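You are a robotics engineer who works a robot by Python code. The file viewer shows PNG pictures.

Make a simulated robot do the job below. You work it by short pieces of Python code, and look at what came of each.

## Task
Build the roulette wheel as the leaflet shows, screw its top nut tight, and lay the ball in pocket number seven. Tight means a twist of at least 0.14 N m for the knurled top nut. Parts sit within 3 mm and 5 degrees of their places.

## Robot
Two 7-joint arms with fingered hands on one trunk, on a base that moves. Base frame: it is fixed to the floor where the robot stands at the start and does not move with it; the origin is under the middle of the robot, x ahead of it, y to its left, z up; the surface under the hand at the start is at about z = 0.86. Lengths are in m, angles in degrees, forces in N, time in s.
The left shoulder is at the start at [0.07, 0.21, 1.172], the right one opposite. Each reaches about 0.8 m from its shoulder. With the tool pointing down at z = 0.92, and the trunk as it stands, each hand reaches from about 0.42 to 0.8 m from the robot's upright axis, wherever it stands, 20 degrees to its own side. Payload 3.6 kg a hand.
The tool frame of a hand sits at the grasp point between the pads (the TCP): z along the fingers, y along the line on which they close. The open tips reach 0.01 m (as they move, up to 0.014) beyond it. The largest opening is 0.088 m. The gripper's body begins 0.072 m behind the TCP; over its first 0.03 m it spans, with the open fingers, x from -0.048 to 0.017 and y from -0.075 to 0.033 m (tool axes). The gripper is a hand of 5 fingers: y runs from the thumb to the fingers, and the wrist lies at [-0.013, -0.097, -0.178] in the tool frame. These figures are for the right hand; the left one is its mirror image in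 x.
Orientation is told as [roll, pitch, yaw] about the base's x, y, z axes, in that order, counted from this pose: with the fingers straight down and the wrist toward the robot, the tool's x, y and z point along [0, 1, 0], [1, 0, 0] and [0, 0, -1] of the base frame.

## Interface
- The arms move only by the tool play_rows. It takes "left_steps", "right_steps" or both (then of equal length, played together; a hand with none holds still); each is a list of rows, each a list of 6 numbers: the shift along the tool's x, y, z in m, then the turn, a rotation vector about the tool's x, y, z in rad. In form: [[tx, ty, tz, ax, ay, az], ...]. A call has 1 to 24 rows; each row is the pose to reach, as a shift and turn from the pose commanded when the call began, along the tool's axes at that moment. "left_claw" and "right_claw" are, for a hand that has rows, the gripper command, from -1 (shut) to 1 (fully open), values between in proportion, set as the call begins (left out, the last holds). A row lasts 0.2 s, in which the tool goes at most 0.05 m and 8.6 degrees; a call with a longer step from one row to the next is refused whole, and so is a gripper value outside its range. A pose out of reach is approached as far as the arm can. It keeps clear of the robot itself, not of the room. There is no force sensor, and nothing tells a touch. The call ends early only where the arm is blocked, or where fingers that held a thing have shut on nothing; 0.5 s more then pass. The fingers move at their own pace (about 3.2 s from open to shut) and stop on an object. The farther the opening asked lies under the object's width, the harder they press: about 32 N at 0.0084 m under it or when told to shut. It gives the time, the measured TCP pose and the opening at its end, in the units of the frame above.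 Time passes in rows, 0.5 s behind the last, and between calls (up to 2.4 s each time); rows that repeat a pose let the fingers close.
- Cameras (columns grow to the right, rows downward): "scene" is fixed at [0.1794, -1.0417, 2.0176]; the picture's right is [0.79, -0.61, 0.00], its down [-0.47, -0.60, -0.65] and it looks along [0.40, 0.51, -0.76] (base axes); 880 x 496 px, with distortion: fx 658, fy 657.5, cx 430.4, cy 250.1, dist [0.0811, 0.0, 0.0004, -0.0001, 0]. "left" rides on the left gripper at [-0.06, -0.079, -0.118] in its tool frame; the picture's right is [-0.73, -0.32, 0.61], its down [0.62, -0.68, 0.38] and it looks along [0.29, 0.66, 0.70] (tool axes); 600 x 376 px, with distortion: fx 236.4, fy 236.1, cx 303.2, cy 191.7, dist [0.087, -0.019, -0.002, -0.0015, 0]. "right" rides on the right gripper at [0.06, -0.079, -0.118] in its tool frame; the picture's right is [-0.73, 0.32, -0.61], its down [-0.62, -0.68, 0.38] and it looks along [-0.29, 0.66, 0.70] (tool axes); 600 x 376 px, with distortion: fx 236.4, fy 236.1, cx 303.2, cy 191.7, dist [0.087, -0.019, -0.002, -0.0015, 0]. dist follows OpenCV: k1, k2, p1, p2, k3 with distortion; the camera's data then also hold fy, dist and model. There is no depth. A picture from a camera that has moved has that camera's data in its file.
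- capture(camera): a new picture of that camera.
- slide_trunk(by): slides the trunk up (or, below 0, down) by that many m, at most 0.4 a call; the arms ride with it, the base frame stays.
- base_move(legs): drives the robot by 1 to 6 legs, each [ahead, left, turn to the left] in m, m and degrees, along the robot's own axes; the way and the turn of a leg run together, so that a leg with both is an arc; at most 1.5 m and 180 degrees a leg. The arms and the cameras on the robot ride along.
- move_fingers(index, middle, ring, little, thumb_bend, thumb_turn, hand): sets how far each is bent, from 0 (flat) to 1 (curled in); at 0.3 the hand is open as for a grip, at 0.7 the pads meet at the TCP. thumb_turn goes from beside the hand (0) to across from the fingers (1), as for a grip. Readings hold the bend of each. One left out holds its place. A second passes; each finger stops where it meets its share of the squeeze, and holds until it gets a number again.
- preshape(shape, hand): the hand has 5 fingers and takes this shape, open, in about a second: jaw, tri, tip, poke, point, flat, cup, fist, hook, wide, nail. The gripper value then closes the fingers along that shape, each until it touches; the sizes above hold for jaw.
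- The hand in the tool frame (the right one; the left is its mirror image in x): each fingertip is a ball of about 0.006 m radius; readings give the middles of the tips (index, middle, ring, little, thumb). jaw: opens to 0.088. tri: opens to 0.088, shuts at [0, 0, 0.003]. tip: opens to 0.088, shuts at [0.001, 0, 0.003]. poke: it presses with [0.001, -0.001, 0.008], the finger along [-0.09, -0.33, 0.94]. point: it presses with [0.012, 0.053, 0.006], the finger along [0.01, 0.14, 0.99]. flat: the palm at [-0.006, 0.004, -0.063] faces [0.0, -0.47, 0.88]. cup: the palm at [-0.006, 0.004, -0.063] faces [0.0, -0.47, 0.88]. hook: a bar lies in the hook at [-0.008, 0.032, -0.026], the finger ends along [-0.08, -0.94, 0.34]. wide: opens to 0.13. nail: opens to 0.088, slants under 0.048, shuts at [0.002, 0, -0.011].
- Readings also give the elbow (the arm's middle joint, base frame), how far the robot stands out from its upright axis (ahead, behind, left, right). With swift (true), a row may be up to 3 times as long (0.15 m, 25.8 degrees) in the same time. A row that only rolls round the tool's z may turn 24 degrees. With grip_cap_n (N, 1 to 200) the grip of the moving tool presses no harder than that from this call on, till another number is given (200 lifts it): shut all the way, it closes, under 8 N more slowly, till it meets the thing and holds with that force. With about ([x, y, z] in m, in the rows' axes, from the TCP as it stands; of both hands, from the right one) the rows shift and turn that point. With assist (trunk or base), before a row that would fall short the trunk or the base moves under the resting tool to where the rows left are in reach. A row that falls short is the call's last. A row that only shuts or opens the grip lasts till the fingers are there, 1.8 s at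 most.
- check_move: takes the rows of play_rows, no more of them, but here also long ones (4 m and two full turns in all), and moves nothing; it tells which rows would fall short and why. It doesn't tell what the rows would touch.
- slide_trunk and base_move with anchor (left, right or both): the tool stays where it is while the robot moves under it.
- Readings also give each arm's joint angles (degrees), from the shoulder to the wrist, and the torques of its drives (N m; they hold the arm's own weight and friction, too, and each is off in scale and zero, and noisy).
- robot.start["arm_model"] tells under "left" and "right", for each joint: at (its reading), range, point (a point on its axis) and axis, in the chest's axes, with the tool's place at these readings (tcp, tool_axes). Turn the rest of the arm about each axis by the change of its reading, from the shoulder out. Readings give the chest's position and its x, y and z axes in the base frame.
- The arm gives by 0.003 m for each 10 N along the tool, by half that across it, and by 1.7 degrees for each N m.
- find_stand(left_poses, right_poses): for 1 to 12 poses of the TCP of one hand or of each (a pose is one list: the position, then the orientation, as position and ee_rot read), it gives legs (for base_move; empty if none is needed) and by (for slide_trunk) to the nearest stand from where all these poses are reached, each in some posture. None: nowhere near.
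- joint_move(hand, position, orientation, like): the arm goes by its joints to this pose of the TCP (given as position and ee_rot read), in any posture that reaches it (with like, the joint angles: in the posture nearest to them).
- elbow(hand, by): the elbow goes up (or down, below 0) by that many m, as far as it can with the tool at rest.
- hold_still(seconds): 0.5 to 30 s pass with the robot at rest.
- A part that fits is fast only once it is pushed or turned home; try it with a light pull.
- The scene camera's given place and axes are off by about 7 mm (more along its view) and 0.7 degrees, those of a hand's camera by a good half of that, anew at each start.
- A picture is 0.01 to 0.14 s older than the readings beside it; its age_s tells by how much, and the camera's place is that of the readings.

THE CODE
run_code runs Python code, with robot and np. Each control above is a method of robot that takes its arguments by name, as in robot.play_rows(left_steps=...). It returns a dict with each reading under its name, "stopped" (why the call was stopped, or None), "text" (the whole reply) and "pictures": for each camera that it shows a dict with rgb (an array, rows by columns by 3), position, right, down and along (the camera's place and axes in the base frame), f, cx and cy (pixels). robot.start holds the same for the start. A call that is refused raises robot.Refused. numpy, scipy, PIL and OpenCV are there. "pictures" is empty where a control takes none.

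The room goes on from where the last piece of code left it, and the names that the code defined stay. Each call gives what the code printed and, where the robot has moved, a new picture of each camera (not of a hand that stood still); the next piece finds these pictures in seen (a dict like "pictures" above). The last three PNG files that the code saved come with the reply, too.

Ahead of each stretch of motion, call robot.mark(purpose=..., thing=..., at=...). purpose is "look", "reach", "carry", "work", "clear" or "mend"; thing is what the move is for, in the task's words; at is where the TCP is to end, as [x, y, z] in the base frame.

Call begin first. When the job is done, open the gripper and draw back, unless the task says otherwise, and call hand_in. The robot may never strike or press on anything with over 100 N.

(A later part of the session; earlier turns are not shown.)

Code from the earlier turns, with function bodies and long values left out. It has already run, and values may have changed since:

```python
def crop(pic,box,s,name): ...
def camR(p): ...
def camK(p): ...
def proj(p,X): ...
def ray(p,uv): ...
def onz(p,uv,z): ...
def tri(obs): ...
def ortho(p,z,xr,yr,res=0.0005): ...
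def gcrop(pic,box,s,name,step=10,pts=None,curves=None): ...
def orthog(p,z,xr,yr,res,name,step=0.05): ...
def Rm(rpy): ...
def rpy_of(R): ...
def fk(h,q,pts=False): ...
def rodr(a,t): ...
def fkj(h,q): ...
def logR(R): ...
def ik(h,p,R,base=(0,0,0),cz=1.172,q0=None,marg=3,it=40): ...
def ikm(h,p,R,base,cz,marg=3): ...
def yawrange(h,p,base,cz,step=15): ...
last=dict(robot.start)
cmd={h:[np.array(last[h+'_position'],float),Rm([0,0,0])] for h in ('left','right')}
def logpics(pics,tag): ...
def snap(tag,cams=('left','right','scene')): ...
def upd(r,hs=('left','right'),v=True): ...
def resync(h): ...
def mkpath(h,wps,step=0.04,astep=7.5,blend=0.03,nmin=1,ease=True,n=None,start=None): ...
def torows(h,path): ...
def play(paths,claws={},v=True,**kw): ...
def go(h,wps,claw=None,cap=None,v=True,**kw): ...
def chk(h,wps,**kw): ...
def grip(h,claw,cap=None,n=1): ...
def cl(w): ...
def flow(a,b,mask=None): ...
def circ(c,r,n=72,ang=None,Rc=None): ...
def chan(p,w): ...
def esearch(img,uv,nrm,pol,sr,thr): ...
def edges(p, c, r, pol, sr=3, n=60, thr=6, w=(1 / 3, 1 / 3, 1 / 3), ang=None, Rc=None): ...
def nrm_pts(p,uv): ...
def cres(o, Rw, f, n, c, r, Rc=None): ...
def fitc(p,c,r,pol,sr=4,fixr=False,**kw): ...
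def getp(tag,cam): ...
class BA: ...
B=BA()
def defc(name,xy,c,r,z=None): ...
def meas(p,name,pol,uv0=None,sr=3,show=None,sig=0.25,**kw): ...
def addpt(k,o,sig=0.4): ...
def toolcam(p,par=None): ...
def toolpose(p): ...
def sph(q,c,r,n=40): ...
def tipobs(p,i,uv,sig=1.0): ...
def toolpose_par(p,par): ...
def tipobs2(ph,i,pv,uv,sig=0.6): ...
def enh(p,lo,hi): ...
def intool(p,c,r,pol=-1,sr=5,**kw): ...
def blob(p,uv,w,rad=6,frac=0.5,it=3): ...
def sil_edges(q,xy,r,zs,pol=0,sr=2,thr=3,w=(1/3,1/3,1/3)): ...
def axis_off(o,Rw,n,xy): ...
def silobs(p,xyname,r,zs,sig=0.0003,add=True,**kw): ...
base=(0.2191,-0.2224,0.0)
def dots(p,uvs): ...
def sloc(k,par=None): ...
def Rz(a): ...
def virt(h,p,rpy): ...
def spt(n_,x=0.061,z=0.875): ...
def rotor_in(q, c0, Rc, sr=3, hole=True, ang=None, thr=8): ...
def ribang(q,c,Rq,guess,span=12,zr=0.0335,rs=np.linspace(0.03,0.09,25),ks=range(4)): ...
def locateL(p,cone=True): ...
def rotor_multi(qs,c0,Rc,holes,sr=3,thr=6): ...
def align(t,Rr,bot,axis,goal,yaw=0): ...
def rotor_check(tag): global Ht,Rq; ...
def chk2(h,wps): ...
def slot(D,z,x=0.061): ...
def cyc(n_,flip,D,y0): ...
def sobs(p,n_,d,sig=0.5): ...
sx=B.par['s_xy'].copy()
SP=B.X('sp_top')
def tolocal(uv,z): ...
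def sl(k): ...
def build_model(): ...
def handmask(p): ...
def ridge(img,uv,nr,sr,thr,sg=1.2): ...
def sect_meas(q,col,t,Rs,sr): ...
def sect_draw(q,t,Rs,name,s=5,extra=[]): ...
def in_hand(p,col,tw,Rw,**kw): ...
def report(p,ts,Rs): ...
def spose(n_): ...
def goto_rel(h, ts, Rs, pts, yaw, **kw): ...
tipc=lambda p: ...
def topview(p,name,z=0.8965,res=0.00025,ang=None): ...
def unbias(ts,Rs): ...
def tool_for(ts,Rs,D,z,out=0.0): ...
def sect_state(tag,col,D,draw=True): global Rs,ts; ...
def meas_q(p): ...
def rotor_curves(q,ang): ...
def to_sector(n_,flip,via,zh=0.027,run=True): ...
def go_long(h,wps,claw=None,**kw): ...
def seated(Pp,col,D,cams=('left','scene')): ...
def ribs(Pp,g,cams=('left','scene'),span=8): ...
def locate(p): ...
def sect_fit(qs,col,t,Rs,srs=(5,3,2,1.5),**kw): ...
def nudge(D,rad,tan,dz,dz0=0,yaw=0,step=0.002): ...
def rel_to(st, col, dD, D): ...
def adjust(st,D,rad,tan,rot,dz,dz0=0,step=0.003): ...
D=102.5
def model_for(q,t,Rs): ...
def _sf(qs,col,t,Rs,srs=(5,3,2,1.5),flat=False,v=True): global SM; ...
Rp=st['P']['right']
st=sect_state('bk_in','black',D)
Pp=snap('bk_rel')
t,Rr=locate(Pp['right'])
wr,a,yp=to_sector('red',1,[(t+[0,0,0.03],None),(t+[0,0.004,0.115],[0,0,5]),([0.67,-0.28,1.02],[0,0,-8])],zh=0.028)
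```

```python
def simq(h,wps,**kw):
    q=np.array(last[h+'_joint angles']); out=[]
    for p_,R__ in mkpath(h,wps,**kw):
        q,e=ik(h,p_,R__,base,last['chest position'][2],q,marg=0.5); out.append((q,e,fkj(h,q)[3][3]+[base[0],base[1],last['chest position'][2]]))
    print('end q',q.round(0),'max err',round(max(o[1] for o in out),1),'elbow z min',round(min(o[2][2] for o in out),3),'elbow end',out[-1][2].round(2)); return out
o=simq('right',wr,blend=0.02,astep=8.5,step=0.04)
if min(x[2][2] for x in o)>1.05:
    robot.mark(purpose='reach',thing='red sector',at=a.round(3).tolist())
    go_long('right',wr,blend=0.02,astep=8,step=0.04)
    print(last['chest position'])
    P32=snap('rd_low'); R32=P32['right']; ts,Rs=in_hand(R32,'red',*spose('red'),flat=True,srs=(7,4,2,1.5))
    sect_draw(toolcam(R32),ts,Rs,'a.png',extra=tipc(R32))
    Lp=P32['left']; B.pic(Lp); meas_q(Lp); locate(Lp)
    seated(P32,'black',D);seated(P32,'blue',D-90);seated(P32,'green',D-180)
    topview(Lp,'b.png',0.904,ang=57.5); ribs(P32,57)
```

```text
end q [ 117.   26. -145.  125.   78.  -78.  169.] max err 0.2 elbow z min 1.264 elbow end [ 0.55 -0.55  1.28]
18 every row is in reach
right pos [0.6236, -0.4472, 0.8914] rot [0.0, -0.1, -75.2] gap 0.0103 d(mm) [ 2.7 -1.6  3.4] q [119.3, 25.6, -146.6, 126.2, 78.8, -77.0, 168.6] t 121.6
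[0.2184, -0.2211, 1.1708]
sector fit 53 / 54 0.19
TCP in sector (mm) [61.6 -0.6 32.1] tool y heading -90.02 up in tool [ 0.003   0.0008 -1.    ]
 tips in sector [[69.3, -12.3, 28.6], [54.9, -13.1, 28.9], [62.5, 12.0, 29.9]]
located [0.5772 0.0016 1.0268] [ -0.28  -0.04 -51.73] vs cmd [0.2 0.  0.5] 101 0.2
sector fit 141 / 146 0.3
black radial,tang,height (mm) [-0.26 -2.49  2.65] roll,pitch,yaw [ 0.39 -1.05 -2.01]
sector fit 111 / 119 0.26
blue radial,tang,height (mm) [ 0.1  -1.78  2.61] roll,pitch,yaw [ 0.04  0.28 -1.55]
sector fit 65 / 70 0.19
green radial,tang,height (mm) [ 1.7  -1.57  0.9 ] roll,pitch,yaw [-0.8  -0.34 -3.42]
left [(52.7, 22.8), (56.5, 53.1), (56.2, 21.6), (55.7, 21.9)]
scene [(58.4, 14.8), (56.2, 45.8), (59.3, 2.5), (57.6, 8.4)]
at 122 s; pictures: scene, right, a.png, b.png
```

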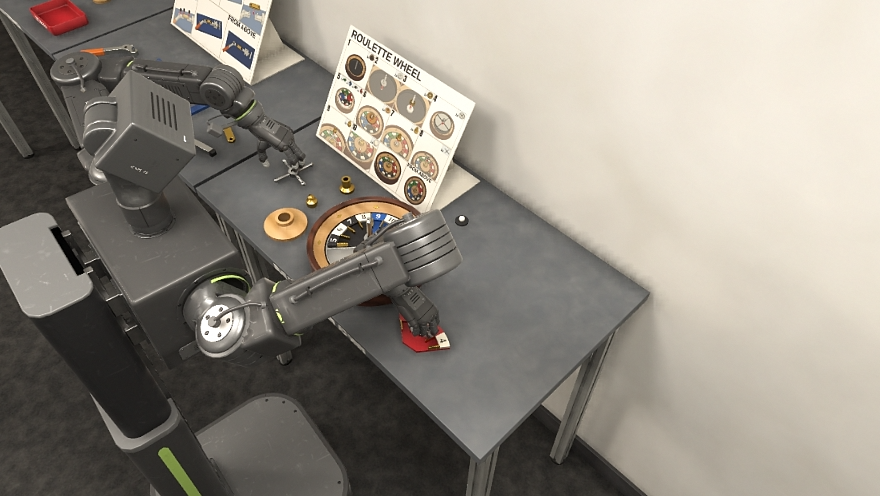

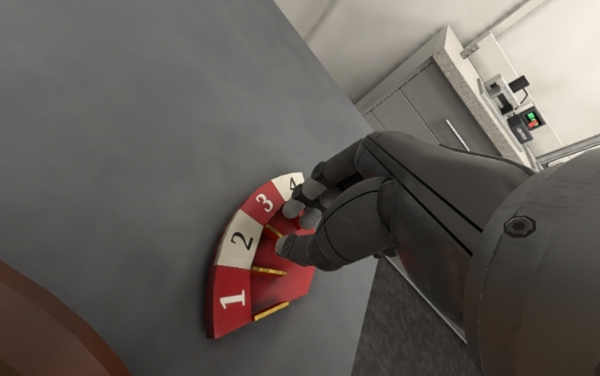

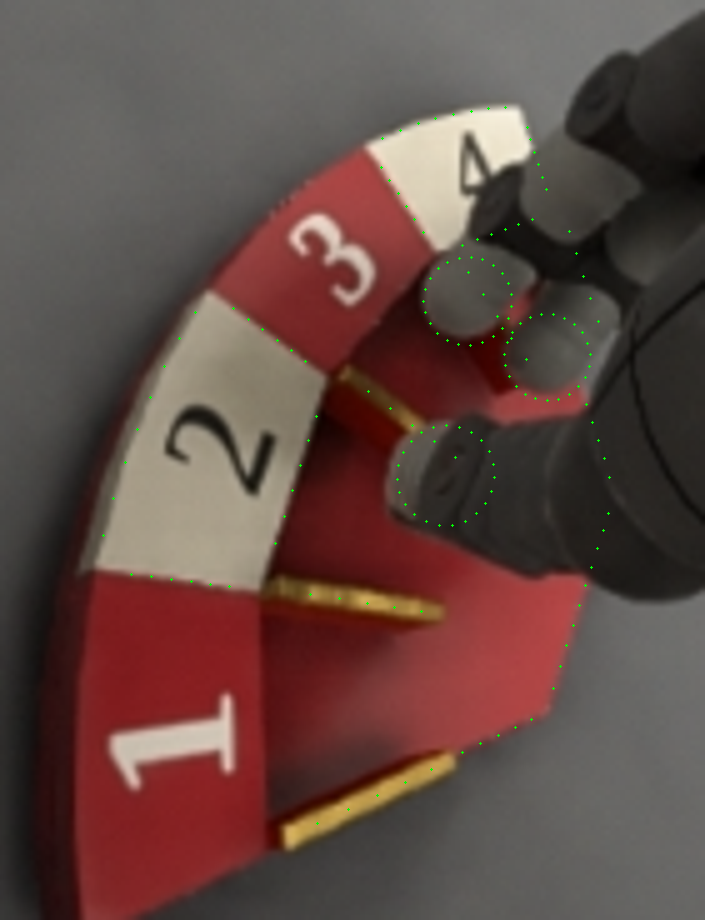

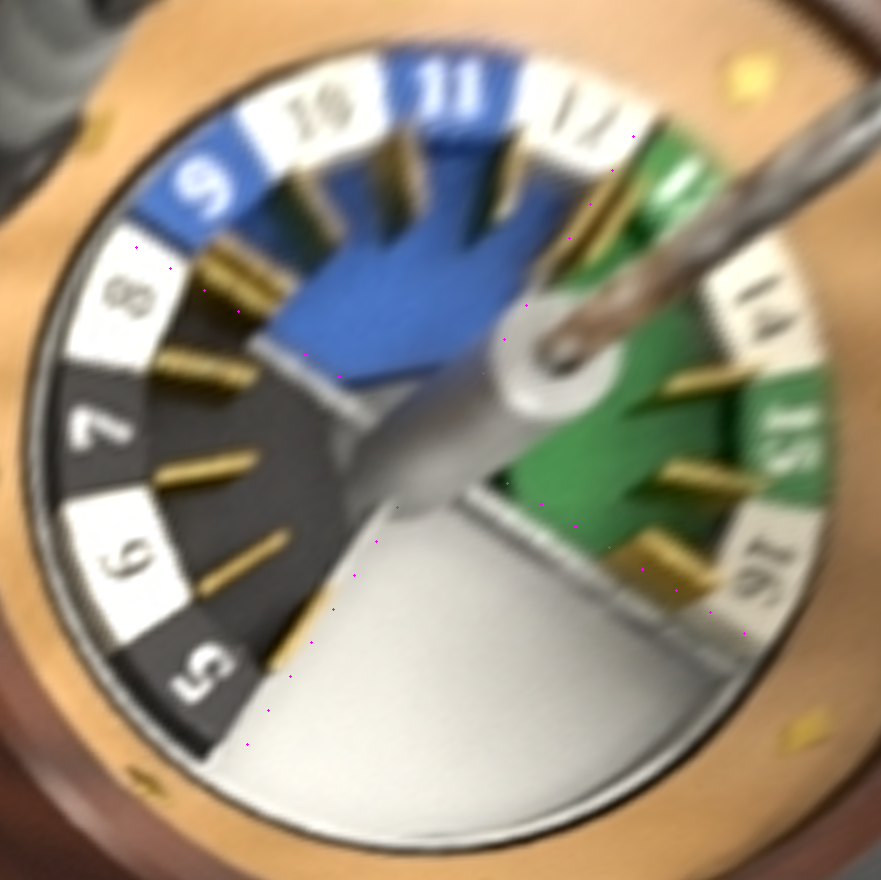

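```python
cmd['right']=list(toolpose(R32))
print(last['right_joint torques'])
goto_rel('right',ts,Rs,[[0.0606,0,0.023],[0.0606,0,0.0159]],-90,step=0.007,blend=0.002)
print(last['right_joint torques'])
grip('right',-1,cap=10); print(last['right_joint torques'])
R33=snap('rd_grip',('right',))['right']; tsf,Rsf=in_hand(R33,'red',*spose('red'),flat=True); ts,Rs=in_hand(R33,'red',*spose('red'))
sect_draw(toolcam(R33),ts,Rs,'a.png',extra=tipc(R33)); print(np.degrees(logR(Rs.T@Rsf)))
cmd['right']=[toolpose(R33)[0]-[0,0,0.001],toolpose(R33)[1]]; p0=cmd['right'][0]; D=190.7
g,Rg=tool_for(ts,Rs,D,0.912); g2,_=tool_for(ts,Rs,D,0.962,0.03); g1,_=tool_for(ts,Rs,D,0.945,0.005)
wr=[([p0[0],p0[1],0.905],None),([0.63,-0.43,0.98],[0,0,-30]),([0.59,-0.36,0.985],[0,0,60]),(g2+[0,-0.035,0],[0,0,96]),(g2-[0,0,0.004],Rg),(g1,Rg),(g,Rg)]
path=mkpath('right',wr,blend=0.02,step=0.036,astep=8.5); print(len(path))
outl=np.array([np.r_[sl(k)[:2],0] for k in('P0','O0','O1','O2','O3','O4','P4','P0')]); outl=np.concatenate([np.linspace(outl[i],outl[i+1],8) for i in range(7)])
for p_,R__ in path:
    X=p_+(ts+outl@Rs.T)@R__.T; r_=np.hypot(*(X[:,:2]-sx).T); print(p_.round(3),rpy_of(R__)[2].round(),'min r',r_.min().round(3),'z',X[:,2].min().round(3),'spindle in tool',(R__.T@(SP-p_)).round(3))
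```

```text
[13.85, 0.07, 3.2, -0.67, -0.04, -0.41, 0.05]
right pos [0.6214, -0.4467, 0.877] rot [0.1, -0.6, -75.1] gap 0.0124 d(mm) [-0.6  0.2  0.7] q [116.5, 24.5, -146.9, 124.9, 77.1, -76.8, 170.1] t 122.9
[10.7, -0.72, 1.77, -0.69, 0.15, 0.49, 0.0]
right pos [0.6229, -0.4462, 0.8773] rot [0.1, -0.2, -75.0] gap 0.0001 d(mm) [0.9 0.7 1. ] q [116.5, 24.6, -146.9, 125.0, 77.0, -76.7, 170.3] t 124.6
[10.6, 0.01, 1.94, -0.02, 0.2, 0.42, -0.06]
sector fit 47 / 47 0.17
TCP in sector (mm) [61.6  3.2 17.3] tool y heading -89.93 up in tool [ 0.0028  0.0048 -1.    ]
 tips in sector [[68.1, -3.5, 14.5], [55.1, -3.4, 14.2], [61.7, 6.2, 14.4]]
sector fit 47 / 47 0.14
TCP in sector (mm) [61.4  3.2 17.1] tool y heading -89.94 up in tool [ 0.0108  0.0084 -0.9999]
 tips in sector [[68.0, -3.5, 14.4], [55.0, -3.4, 14.0], [61.6, 6.2, 14.2]]
[-0.2011 -0.4571  0.0012]
26
[ 0.622 -0.446  0.895] -75.0 min r 0.175 z 0.877 spindle in tool [ 0.094 -0.216 -0.098]
[ 0.623 -0.444  0.915] -69.0 min r 0.175 z 0.897 spindle in tool [ 0.114 -0.204 -0.078]
[ 0.624 -0.441  0.928] -61.0 min r 0.178 z 0.911 spindle in tool [ 0.139 -0.184 -0.065]
[ 0.626 -0.438  0.942] -53.0 min r 0.181 z 0.924 spindle in tool [ 0.16  -0.161 -0.051]
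[ 0.627 -0.435  0.955] -45.0 min r 0.182 z 0.938 spindle in tool [ 0.179 -0.136 -0.037]
[ 0.629 -0.432  0.969] -37.0 min r 0.182 z 0.951 spindle in tool [ 0.193 -0.108 -0.024]
[ 0.629 -0.429  0.979] -29.0 min r 0.181 z 0.961 spindle in tool [ 0.203 -0.078 -0.013]
[ 0.626 -0.423  0.981] -20.0 min r 0.179 z 0.963 spindle in tool [ 0.208 -0.043 -0.012]
[ 0.622 -0.416  0.981] -12.0 min r 0.172 z 0.963 spindle in tool [ 0.206 -0.009 -0.011]
[ 0.618 -0.41   0.981] -4.0 min r 0.166 z 0.964 spindle in tool [ 0.199  0.025 -0.011]
[ 0.615 -0.404  0.982] 4.0 min r 0.16 z 0.964 spindle in tool [ 0.187  0.056 -0.01 ]
[ 0.611 -0.397  0.982] 12.0 min r 0.15 z 0.965 spindle in tool [ 0.17   0.084 -0.01 ]
[ 0.608 -0.391  0.983] 20.0 min r 0.14 z 0.965 spindle in tool [ 0.149  0.109 -0.01 ]
[ 0.604 -0.384  0.983] 29.0 min r 0.131 z 0.965 spindle in tool [ 0.125  0.129 -0.009]
[ 0.6   -0.378  0.984] 37.0 min r 0.117 z 0.966 spindle in tool [ 0.098  0.145 -0.009]
[ 0.597 -0.372  0.984] 45.0 min r 0.105 z 0.966 spindle in tool [ 0.069  0.155 -0.008]
[ 0.593 -0.365  0.985] 53.0 min r 0.096 z 0.967 spindle in tool [ 0.04   0.161 -0.008]
[ 0.589 -0.356  0.985] 61.0 min r 0.088 z 0.967 spindle in tool [ 0.009  0.158 -0.008]
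[ 0.584 -0.336  0.983] 69.0 min r 0.078 z 0.966 spindle in tool [-0.025  0.141 -0.009]
[ 0.579 -0.315  0.982] 78.0 min r 0.077 z 0.964 spindle in tool [-0.054  0.117 -0.01 ]
[ 0.575 -0.294  0.981] 86.0 min r 0.072 z 0.963 spindle in tool [-0.077  0.087 -0.012]
[ 0.57  -0.273  0.979] 94.0 min r 0.061 z 0.962 spindle in tool [-0.092  0.054 -0.013]
[ 0.569 -0.243  0.976] 99.0 min r 0.053 z 0.959 spindle in tool [-0.093  0.015 -0.017]
[ 0.589 -0.229  0.962] 101.0 min r 0.031 z 0.945 spindle in tool [-0.07   0.003 -0.031]
[ 0.596 -0.228  0.941] 101.0 min r 0.023 z 0.924 spindle in tool [-0.063  0.003 -0.052]
[ 0.598 -0.227  0.929] 101.0 min r 0.022 z 0.912 spindle in tool [-0.061  0.003 -0.064]
at 125 s; pictures: scene, right, a.png
```

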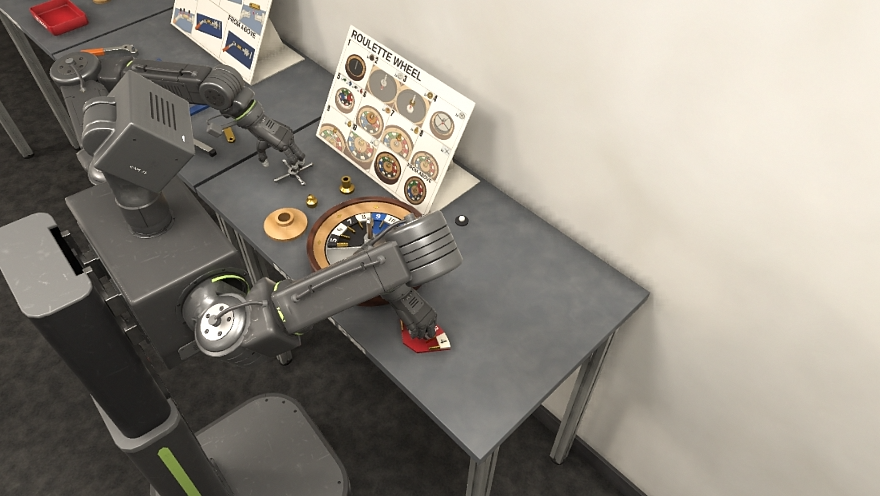

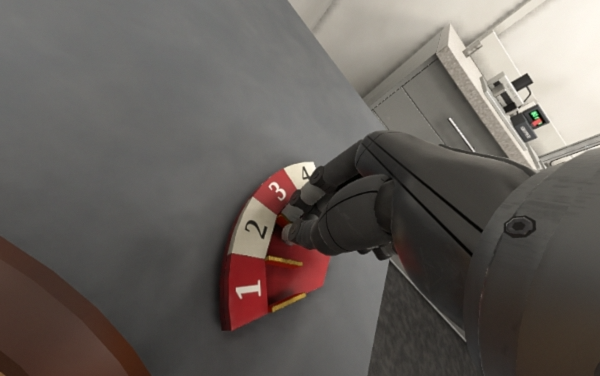

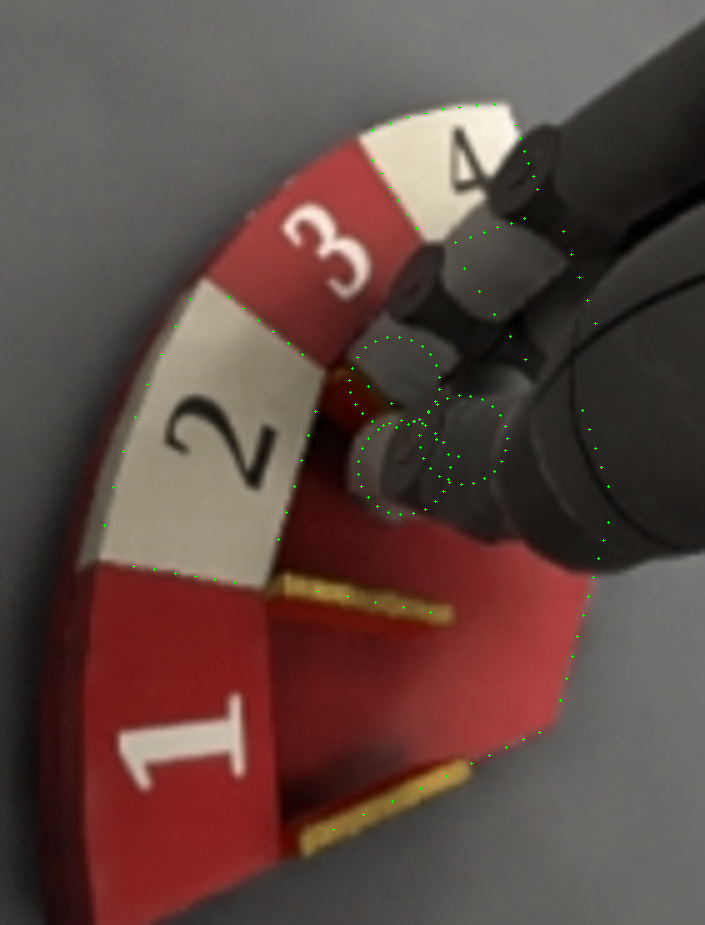

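```python
wr=[([p0[0],p0[1],0.905],None),([0.655,-0.44,0.975],[0,0,-30]),([0.62,-0.365,0.985],[0,0,60]),(g2+[0,-0.035,0],[0,0,96]),(g2-[0,0,0.004],Rg),(g1,Rg),(g,Rg)]
robot.mark(purpose='carry',thing='red sector',at=slot(D,0.909).round(3).tolist())
go_long('right',wr,blend=0.02,step=0.032,astep=8.5)
NARROW=False; st=sect_state('rd_over','red',D); NARROW=True
seated(st['P'],'blue',D-180,cams=('left','scene')); seated(st['P'],'black',D-90,cams=('left','scene'))
Rp=st['P']['right']; gcrop(Rp,(180,120,480,376),3.4,'c.png',step=0,curves=rotor_curves(B.cam(Rp),D+45));
```

```text
26 every row is in reach
right pos [0.6335, -0.3985, 0.9772] rot [0.3, -0.1, 21.4] gap 0.0001 d(mm) [-1.5 -1.4 -3.5] q [116.6, 67.2, -122.9, 139.6, 57.1, -55.0, 62.5] t 128.5
right pos [0.5979, -0.2281, 0.9255] rot [0.6, -0.4, 100.8] gap 0.0001 d(mm) [ 0.  -0.7 -3.6] q [98.9, 35.9, -113.3, 116.5, 110.4, -37.2, -34.6] t 131.6
located [ 0.5975 -0.2278  0.9246] [  0.47  -0.24 100.8 ] vs cmd [-0.4 -0.4 -4.5] 44 0.23
sector fit 46 / 47 0.18
TCP in sector (mm) [61.5  2.8 17.4] tool y heading -90.51 up in tool [-0.0451  0.0201 -0.9988]
 tips in sector [[68.4, -3.3, 14.3], [53.5, -3.6, 15.1], [61.6, 6.8, 14.6]]
by right: radial,tang,height (mm) [ 1.38  0.96 15.55] roll,pitch,yaw [ 0.7  -3.26  0.63] corner z [np.float64(16.6), np.float64(17.3), np.float64(15.0), np.float64(13.3)]
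located [0.5774 0.002  1.0268] [ -0.34  -0.03 -51.7 ] vs cmd [0.3 0.4 0.5] 78 0.19
sector fit 60 / 66 0.27
by left:  radial,tang,height (mm) [ 0.9   0.6  17.91] roll,pitch,yaw [ 0.22 -2.33  0.62] corner z [np.float64(18.3), np.float64(19.2), np.float64(17.9), np.float64(16.2)]
sector fit 87 / 116 0.3
by both:  radial,tang,height (mm) [ 1.16  1.62 16.91] roll,pitch,yaw [ 1.4  -1.28  0.66] corner z [np.float64(18.6), np.float64(17.6), np.float64(15.4), np.float64(16.4)]
ribs [(54.1, 4.2), (55.3, 6.2), (56.3, 60.5), (57.2, 57.3)] [(52.7, 23.9), (56.3, 49.9), (55.6, 0.4), (54.9, 20.4)]
sector fit 79 / 84 0.24
blue radial,tang,height (mm) [ 1.73 -1.78  0.74] roll,pitch,yaw [ 0.09 -0.09 -0.17]
sector fit 95 / 101 0.29
black radial,tang,height (mm) [-0.04 -0.68  2.78] roll,pitch,yaw [ 0.91 -0.42 -0.6 ]
at 132 s; pictures: scene, right, a.png, b.png, c.png
```

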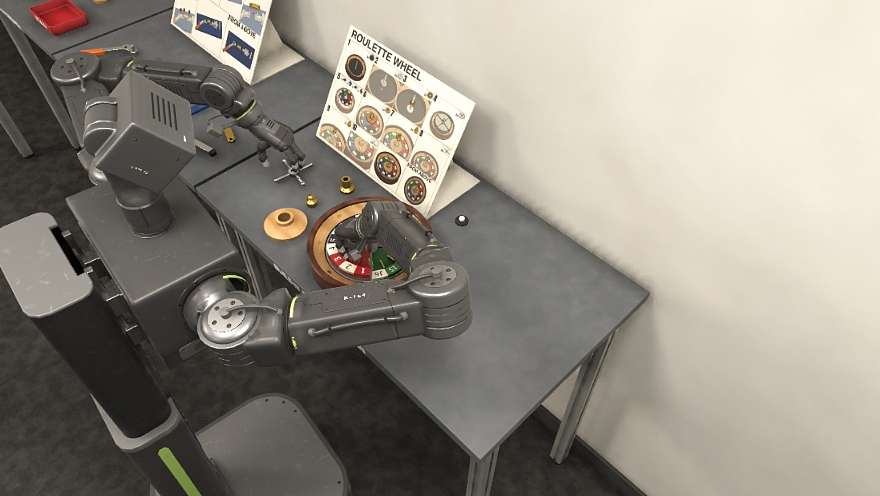

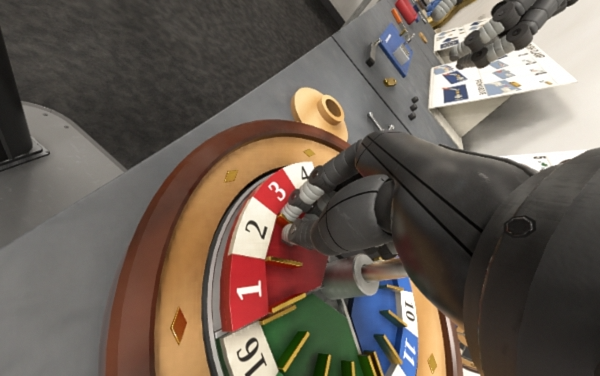

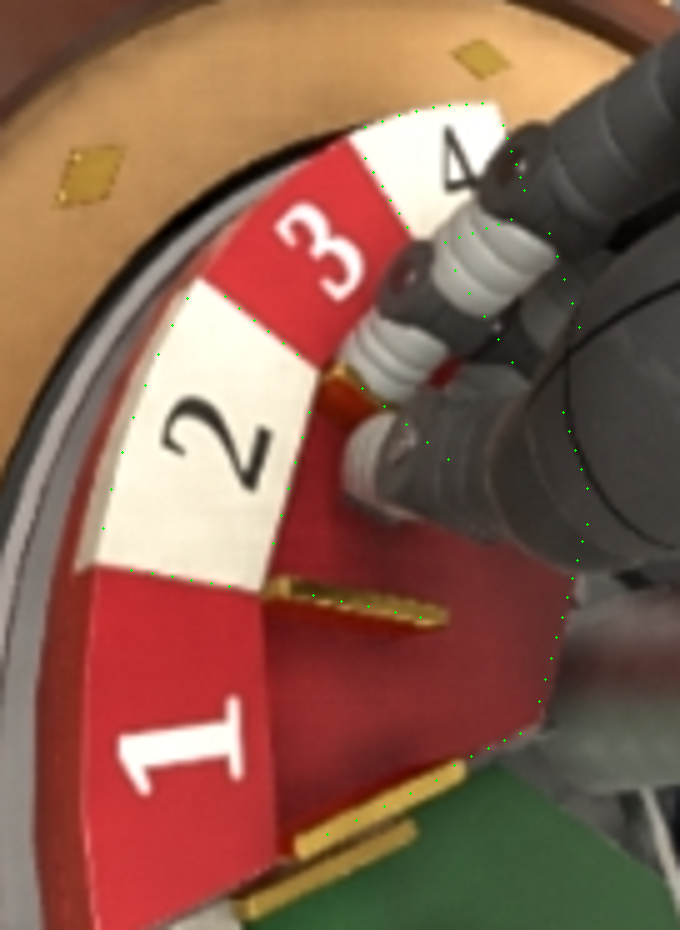

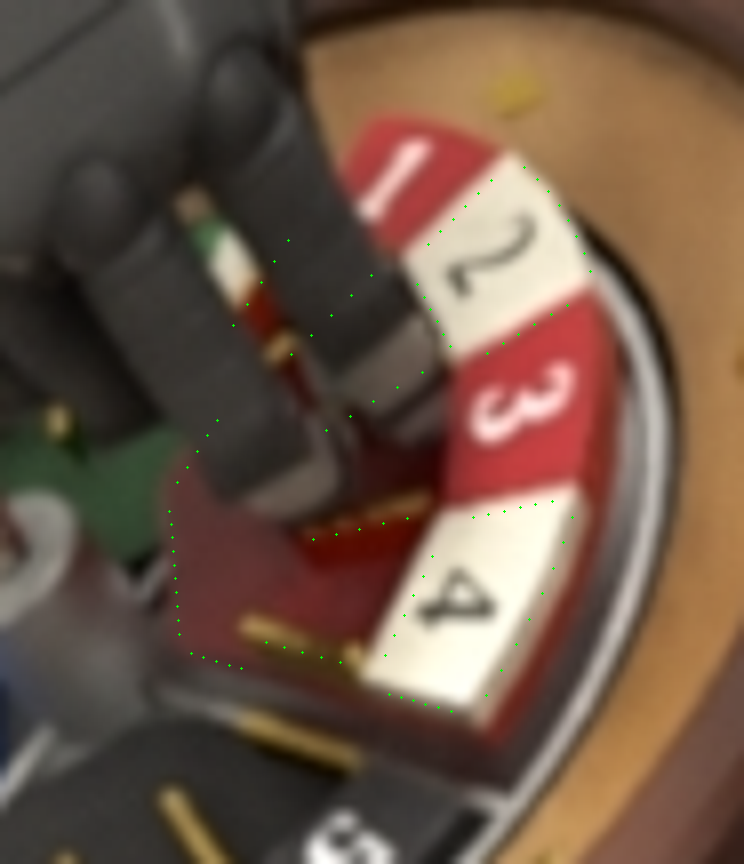

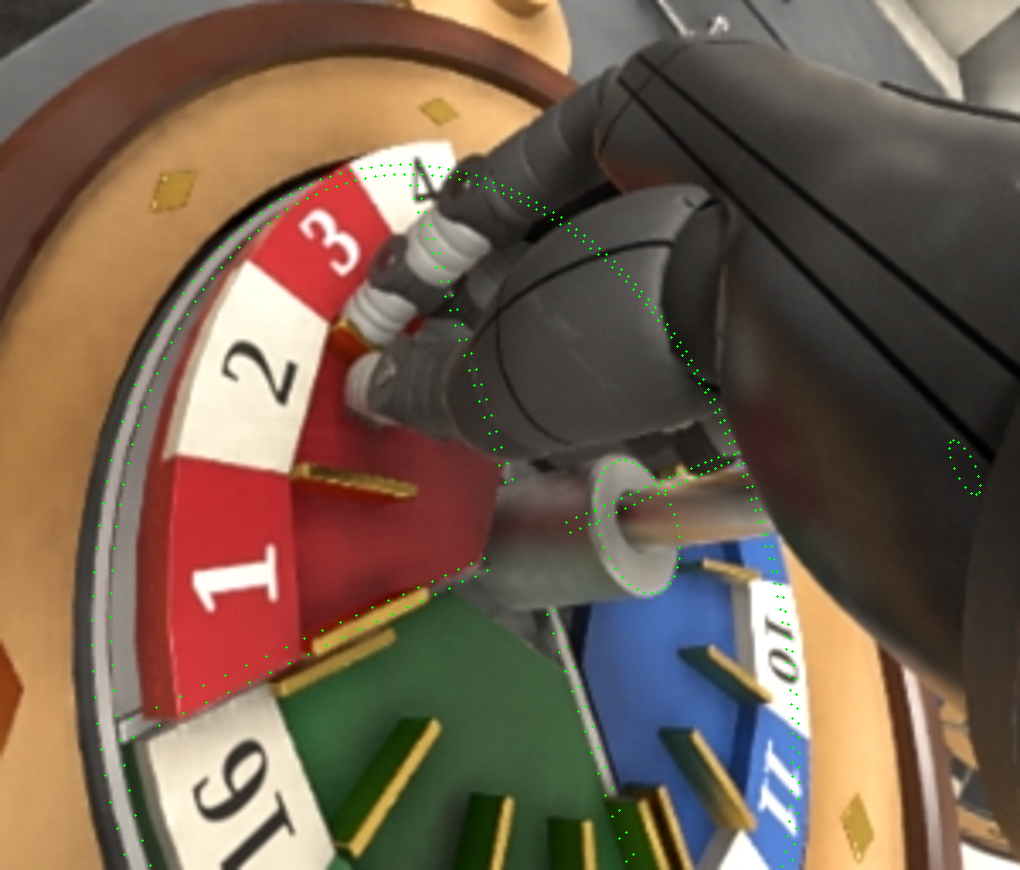

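```python
adjust(st,D,-0.8,-1.0,[-0.7,2.3,-0.6],-5.5,-1,step=0.004)
st=sect_state('rd_low2','red',D)
Rp=st['P']['right']; gcrop(Rp,(195,270,330,376),7,'c.png',step=0,curves=rotor_curves(B.cam(Rp),D+45));
```

```text
right pos [0.5977, -0.2273, 0.9221] rot [-1.9, -1.2, 100.4] gap 0.0001 d(mm) [-0.1 -0.6 -1.6] q [99.7, 36.1, -115.6, 118.3, 106.3, -33.2, -32.4] t 132.7
[14.47, -0.6, 5.14, 0.38, 0.16, 0.46, 0.03]
located [ 0.5969 -0.2267  0.9201] [ -2.01  -1.06 100.27] vs cmd [-0.9  0.  -3.7] 39 0.17
sector fit 46 / 47 0.17
TCP in sector (mm) [61.6  2.7 17.5] tool y heading -90.22 up in tool [-0.0403  0.0225 -0.9989]
 tips in sector [[69.5, -3.5, 13.4], [53.6, -3.7, 15.1], [61.7, 6.8, 14.6]]
by right: radial,tang,height (mm) [ 0.78 -0.52 10.82] roll,pitch,yaw [ 0.03 -0.5  -0.2 ] corner z [np.float64(10.9), np.float64(11.1), np.float64(10.8), np.float64(10.4)]
located [0.5774 0.0018 1.0267] [ -0.35  -0.   -51.7 ] vs cmd [0.4 0.2 0.5] 79 0.18
sector fit 55 / 61 0.23
by left:  radial,tang,height (mm) [ 0.49 -0.85 13.19] roll,pitch,yaw [-0.52  0.5  -0.03] corner z [np.float64(12.5), np.float64(12.9), np.float64(13.8), np.float64(13.4)]
sector fit 81 / 109 0.25
by both:  radial,tang,height (mm) [ 0.82  0.34 12.28] roll,pitch,yaw [ 0.73  1.45 -0.43] corner z [np.float64(13.0), np.float64(11.5), np.float64(11.3), np.float64(13.6)]
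ribs [(52.3, 17.1), (56.0, 4.9), (55.9, 55.5), (57.4, 50.7)] [(52.6, 23.1), (56.4, 44.8), (55.1, 0.7), (55.4, 20.0)]
at 133 s; pictures: scene, right, a.png, b.png, c.png
```

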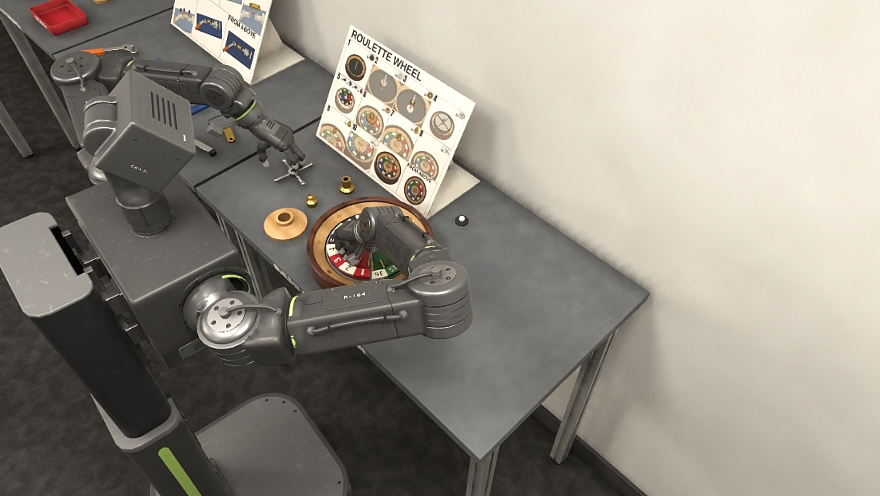

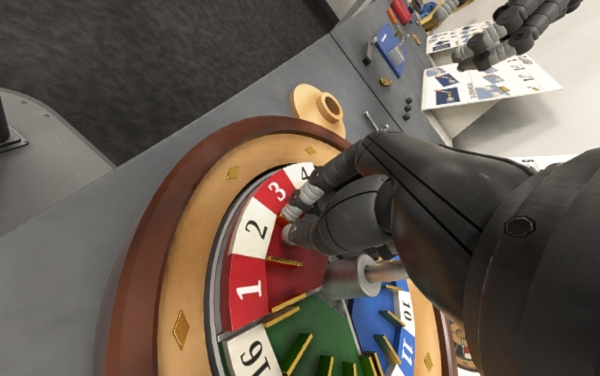

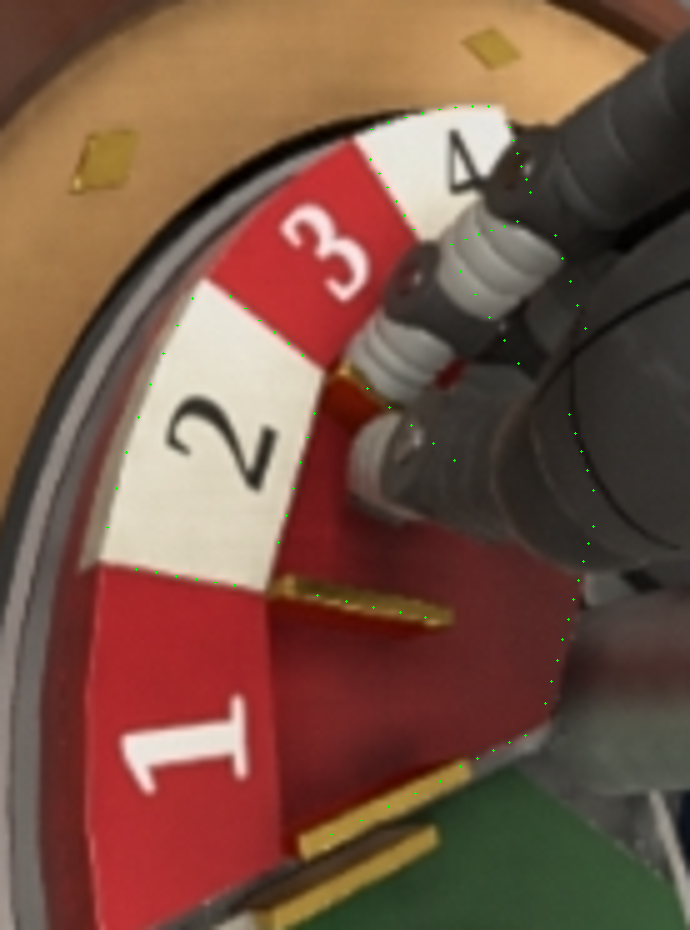

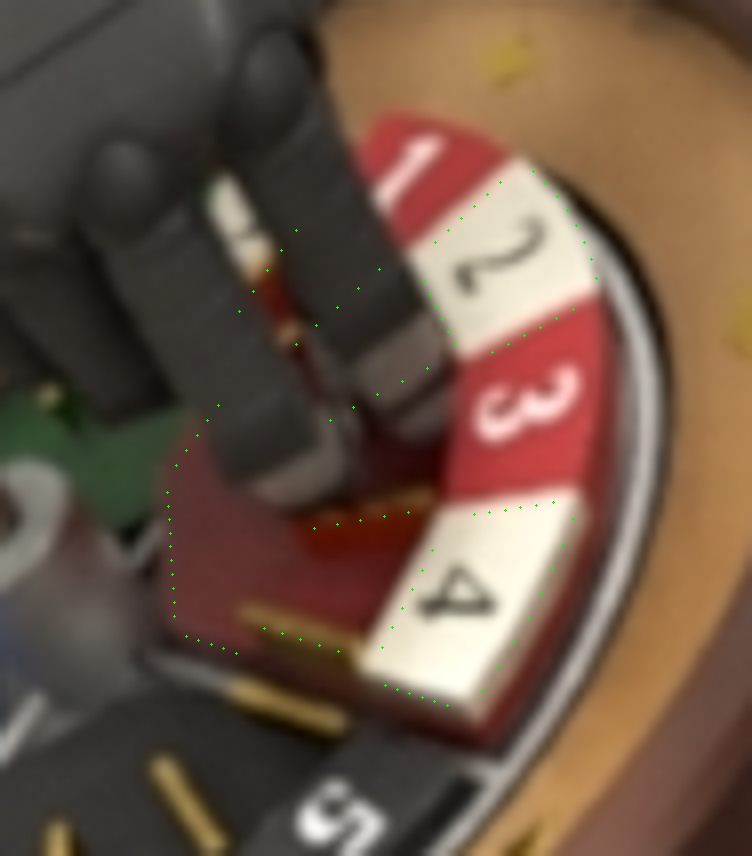

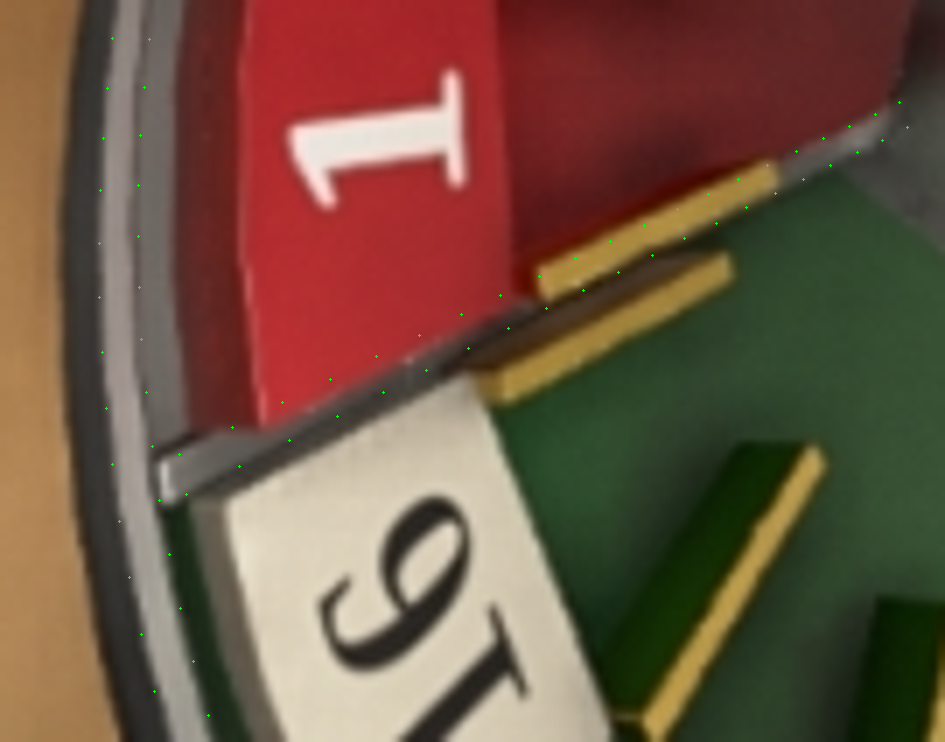

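```python
adjust(st,D,-0.4,0.4,[0,0,0.2],-9.3,-2.5,step=0.004)
st=sect_state('rd_in','red',D)
```

```text
right pos [0.5979, -0.2264, 0.9148] rot [-1.9, -1.5, 100.4] gap 0.0001 d(mm) [-0.4  0.6  0.4] q [98.6, 36.0, -115.9, 117.8, 105.6, -32.4, -32.7] t 133.9
[12.83, 0.38, 4.11, 0.06, 0.11, 0.02, 0.03]
located [ 0.5969 -0.2262  0.9135] [ -1.73  -1.27 100.24] vs cmd [-1.4  0.8 -1. ] 50 0.22
sector fit 46 / 49 0.22
TCP in sector (mm) [61.9  2.5 17.7] tool y heading -88.77 up in tool [-0.0159 -0.0078 -0.9998]
 tips in sector [[68.7, -3.7, 13.7], [54.0, -3.7, 16.0], [61.9, 6.6, 15.0]]
by right: radial,tang,height (mm) [-0.02 -1.44  3.98] roll,pitch,yaw [-1.93  0.61 -1.69] corner z [np.float64(1.7), np.float64(3.7), np.float64(6.2), np.float64(3.8)]
located [0.5771 0.0017 1.027 ] [ -0.29  -0.03 -51.68] vs cmd [0.  0.1 0.7] 88 0.23
sector fit 60 / 63 0.23
by left:  radial,tang,height (mm) [-1.25  0.65  4.06] roll,pitch,yaw [-2.1   2.18 -1.82] corner z [np.float64(1.4), np.float64(2.9), np.float64(6.4), np.float64(5.0)]
sector fit 87 / 107 0.31
by both:  radial,tang,height (mm) [-0.04 -0.9   5.25] roll,pitch,yaw [-1.24  2.9  -1.71] corner z [np.float64(3.5), np.float64(3.7), np.float64(6.5), np.float64(7.0)]
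ribs [(53.6, 26.0), (54.2, 6.0), (54.0, 67.1), (56.7, 65.5)] [(51.7, 20.5), (54.9, 45.5), (58.0, 0.6), (54.9, 20.6)]
at 134 s; pictures: scene, right, a.png, b.png
```

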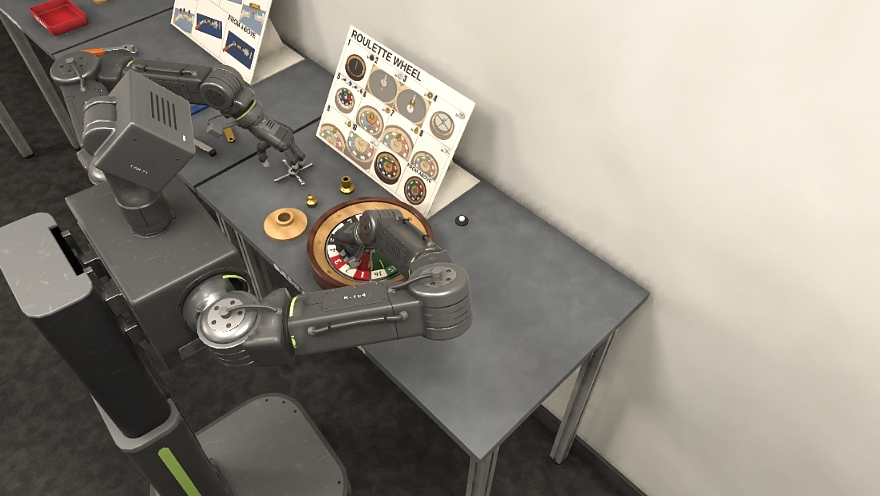

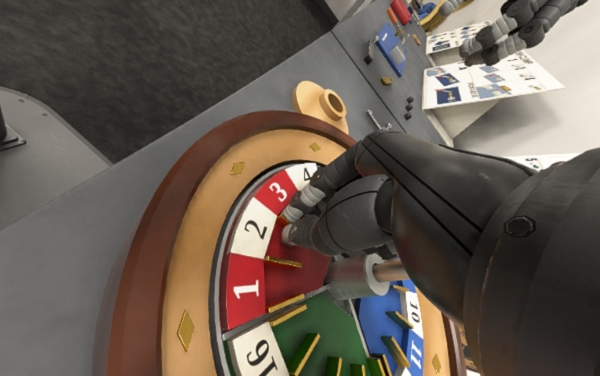

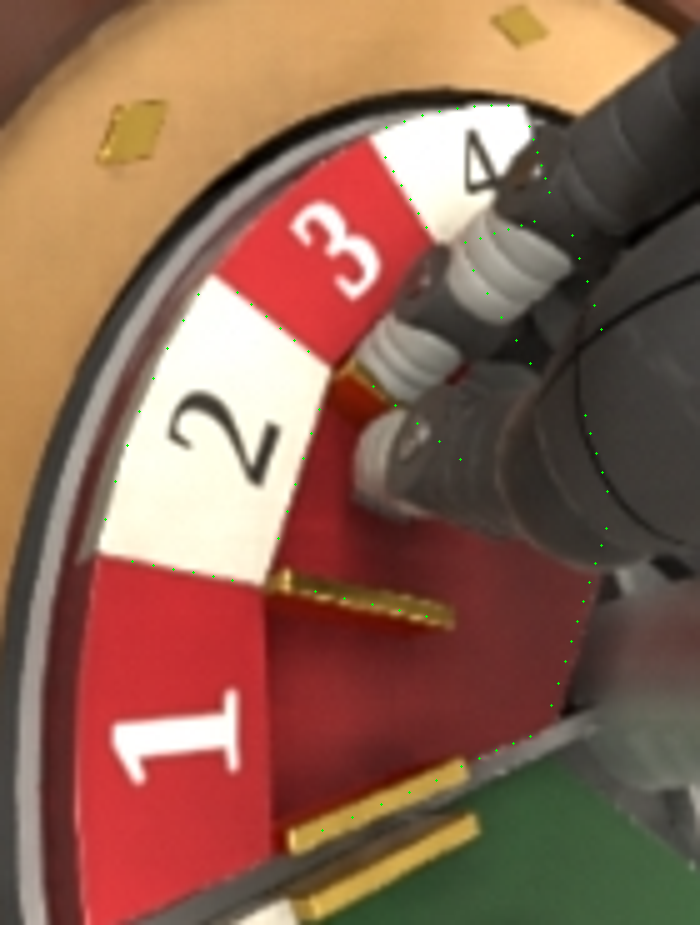

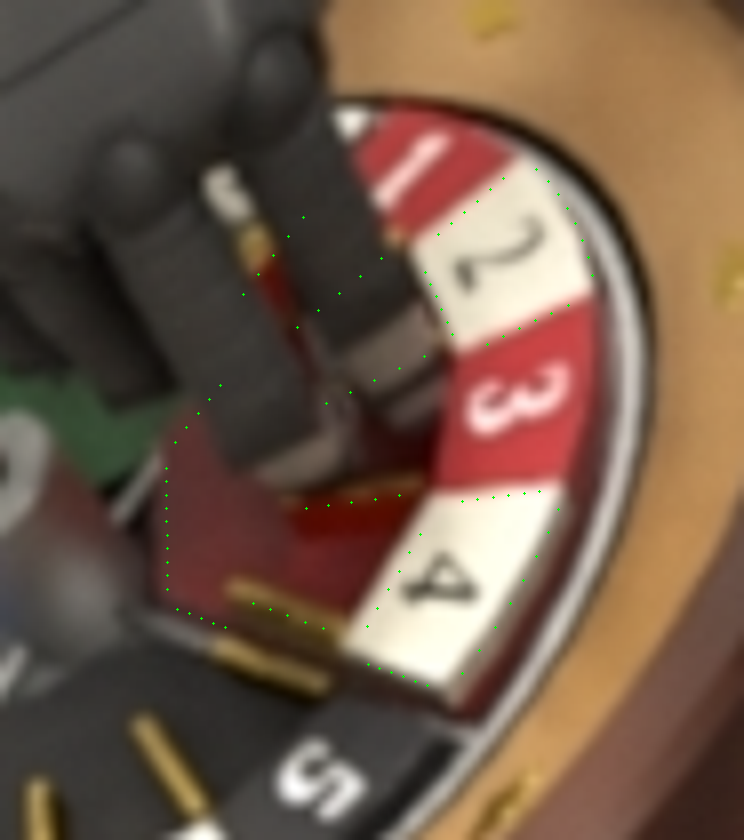

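```python
robot.mark(purpose='mend',thing='red sector',at=slot(D,0.909).round(3).tolist())
adjust(st,D,0.0,0.5,[0,0,0.2],6.5,6.5,step=0.004)
D=189.6
NARROW=False; st=sect_state('rd_up','red',D); NARROW=True
seated(st['P'],'blue',D-180,cams=('left','scene')); seated(st['P'],'black',D-90,cams=('left','scene'))
Rp=st['P']['right']; gcrop(Rp,(195,270,330,376),7,'c.png',step=0,curves=rotor_curves(B.cam(Rp),D+45));
```

```text
right pos [0.598, -0.228, 0.9197] rot [-1.9, -1.4, 100.9] gap 0.0001 d(mm) [-0.4 -0.5 -1.2] q [98.8, 36.4, -115.0, 117.9, 106.8, -33.7, -33.8] t 134.9
[14.51, 0.32, 5.28, -0.06, 0.23, 0.36, 0.05]
located [ 0.5973 -0.2276  0.9181] [ -1.79  -1.2  100.76] vs cmd [-1.1 -0.1 -2.8] 51 0.22
sector fit 45 / 47 0.2
TCP in sector (mm) [61.8  2.6 17.4] tool y heading -89.36 up in tool [-0.011   0.0314 -0.9994]
 tips in sector [[69.2, -3.5, 13.5], [53.5, -3.4, 14.4], [61.9, 6.6, 14.5]]
by right: radial,tang,height (mm) [-0.09  1.94  8.87] roll,pitch,yaw [0.39 0.96 0.48] corner z [np.float64(9.3), np.float64(8.3), np.float64(8.3), np.float64(9.7)]
located [0.5773 0.0017 1.0269] [ -0.34   0.   -51.71] vs cmd [0.3 0.1 0.6] 80 0.19
sector fit 55 / 59 0.26
by left:  radial,tang,height (mm) [-0.29  0.41 11.87] roll,pitch,yaw [-0.11  2.32  0.37] corner z [np.float64(11.6), np.float64(10.6), np.float64(11.8), np.float64(13.6)]
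sector fit 82 / 109 0.26
by both:  radial,tang,height (mm) [-0.26  2.43 10.02] roll,pitch,yaw [0.97 3.34 0.41] corner z [np.float64(10.9), np.float64(8.2), np.float64(8.6), np.float64(12.9)]
ribs [(53.6, 24.7), (60.3, 6.0), (56.0, 57.5), (57.1, 49.9)] [(52.4, 20.3), (55.9, 47.2), (51.0, 0.8), (54.4, 16.6)]
sector fit 88 / 90 0.27
blue radial,tang,height (mm) [ 2.91 -2.44 -0.64] roll,pitch,yaw [-0.05 -0.25  0.42]
sector fit 111 / 117 0.3
black radial,tang,height (mm) [-0.14  0.22  2.72] roll,pitch,yaw [ 0.84 -0.12  0.34]
at 135 s; pictures: scene, right, a.png, b.png, c.png
```

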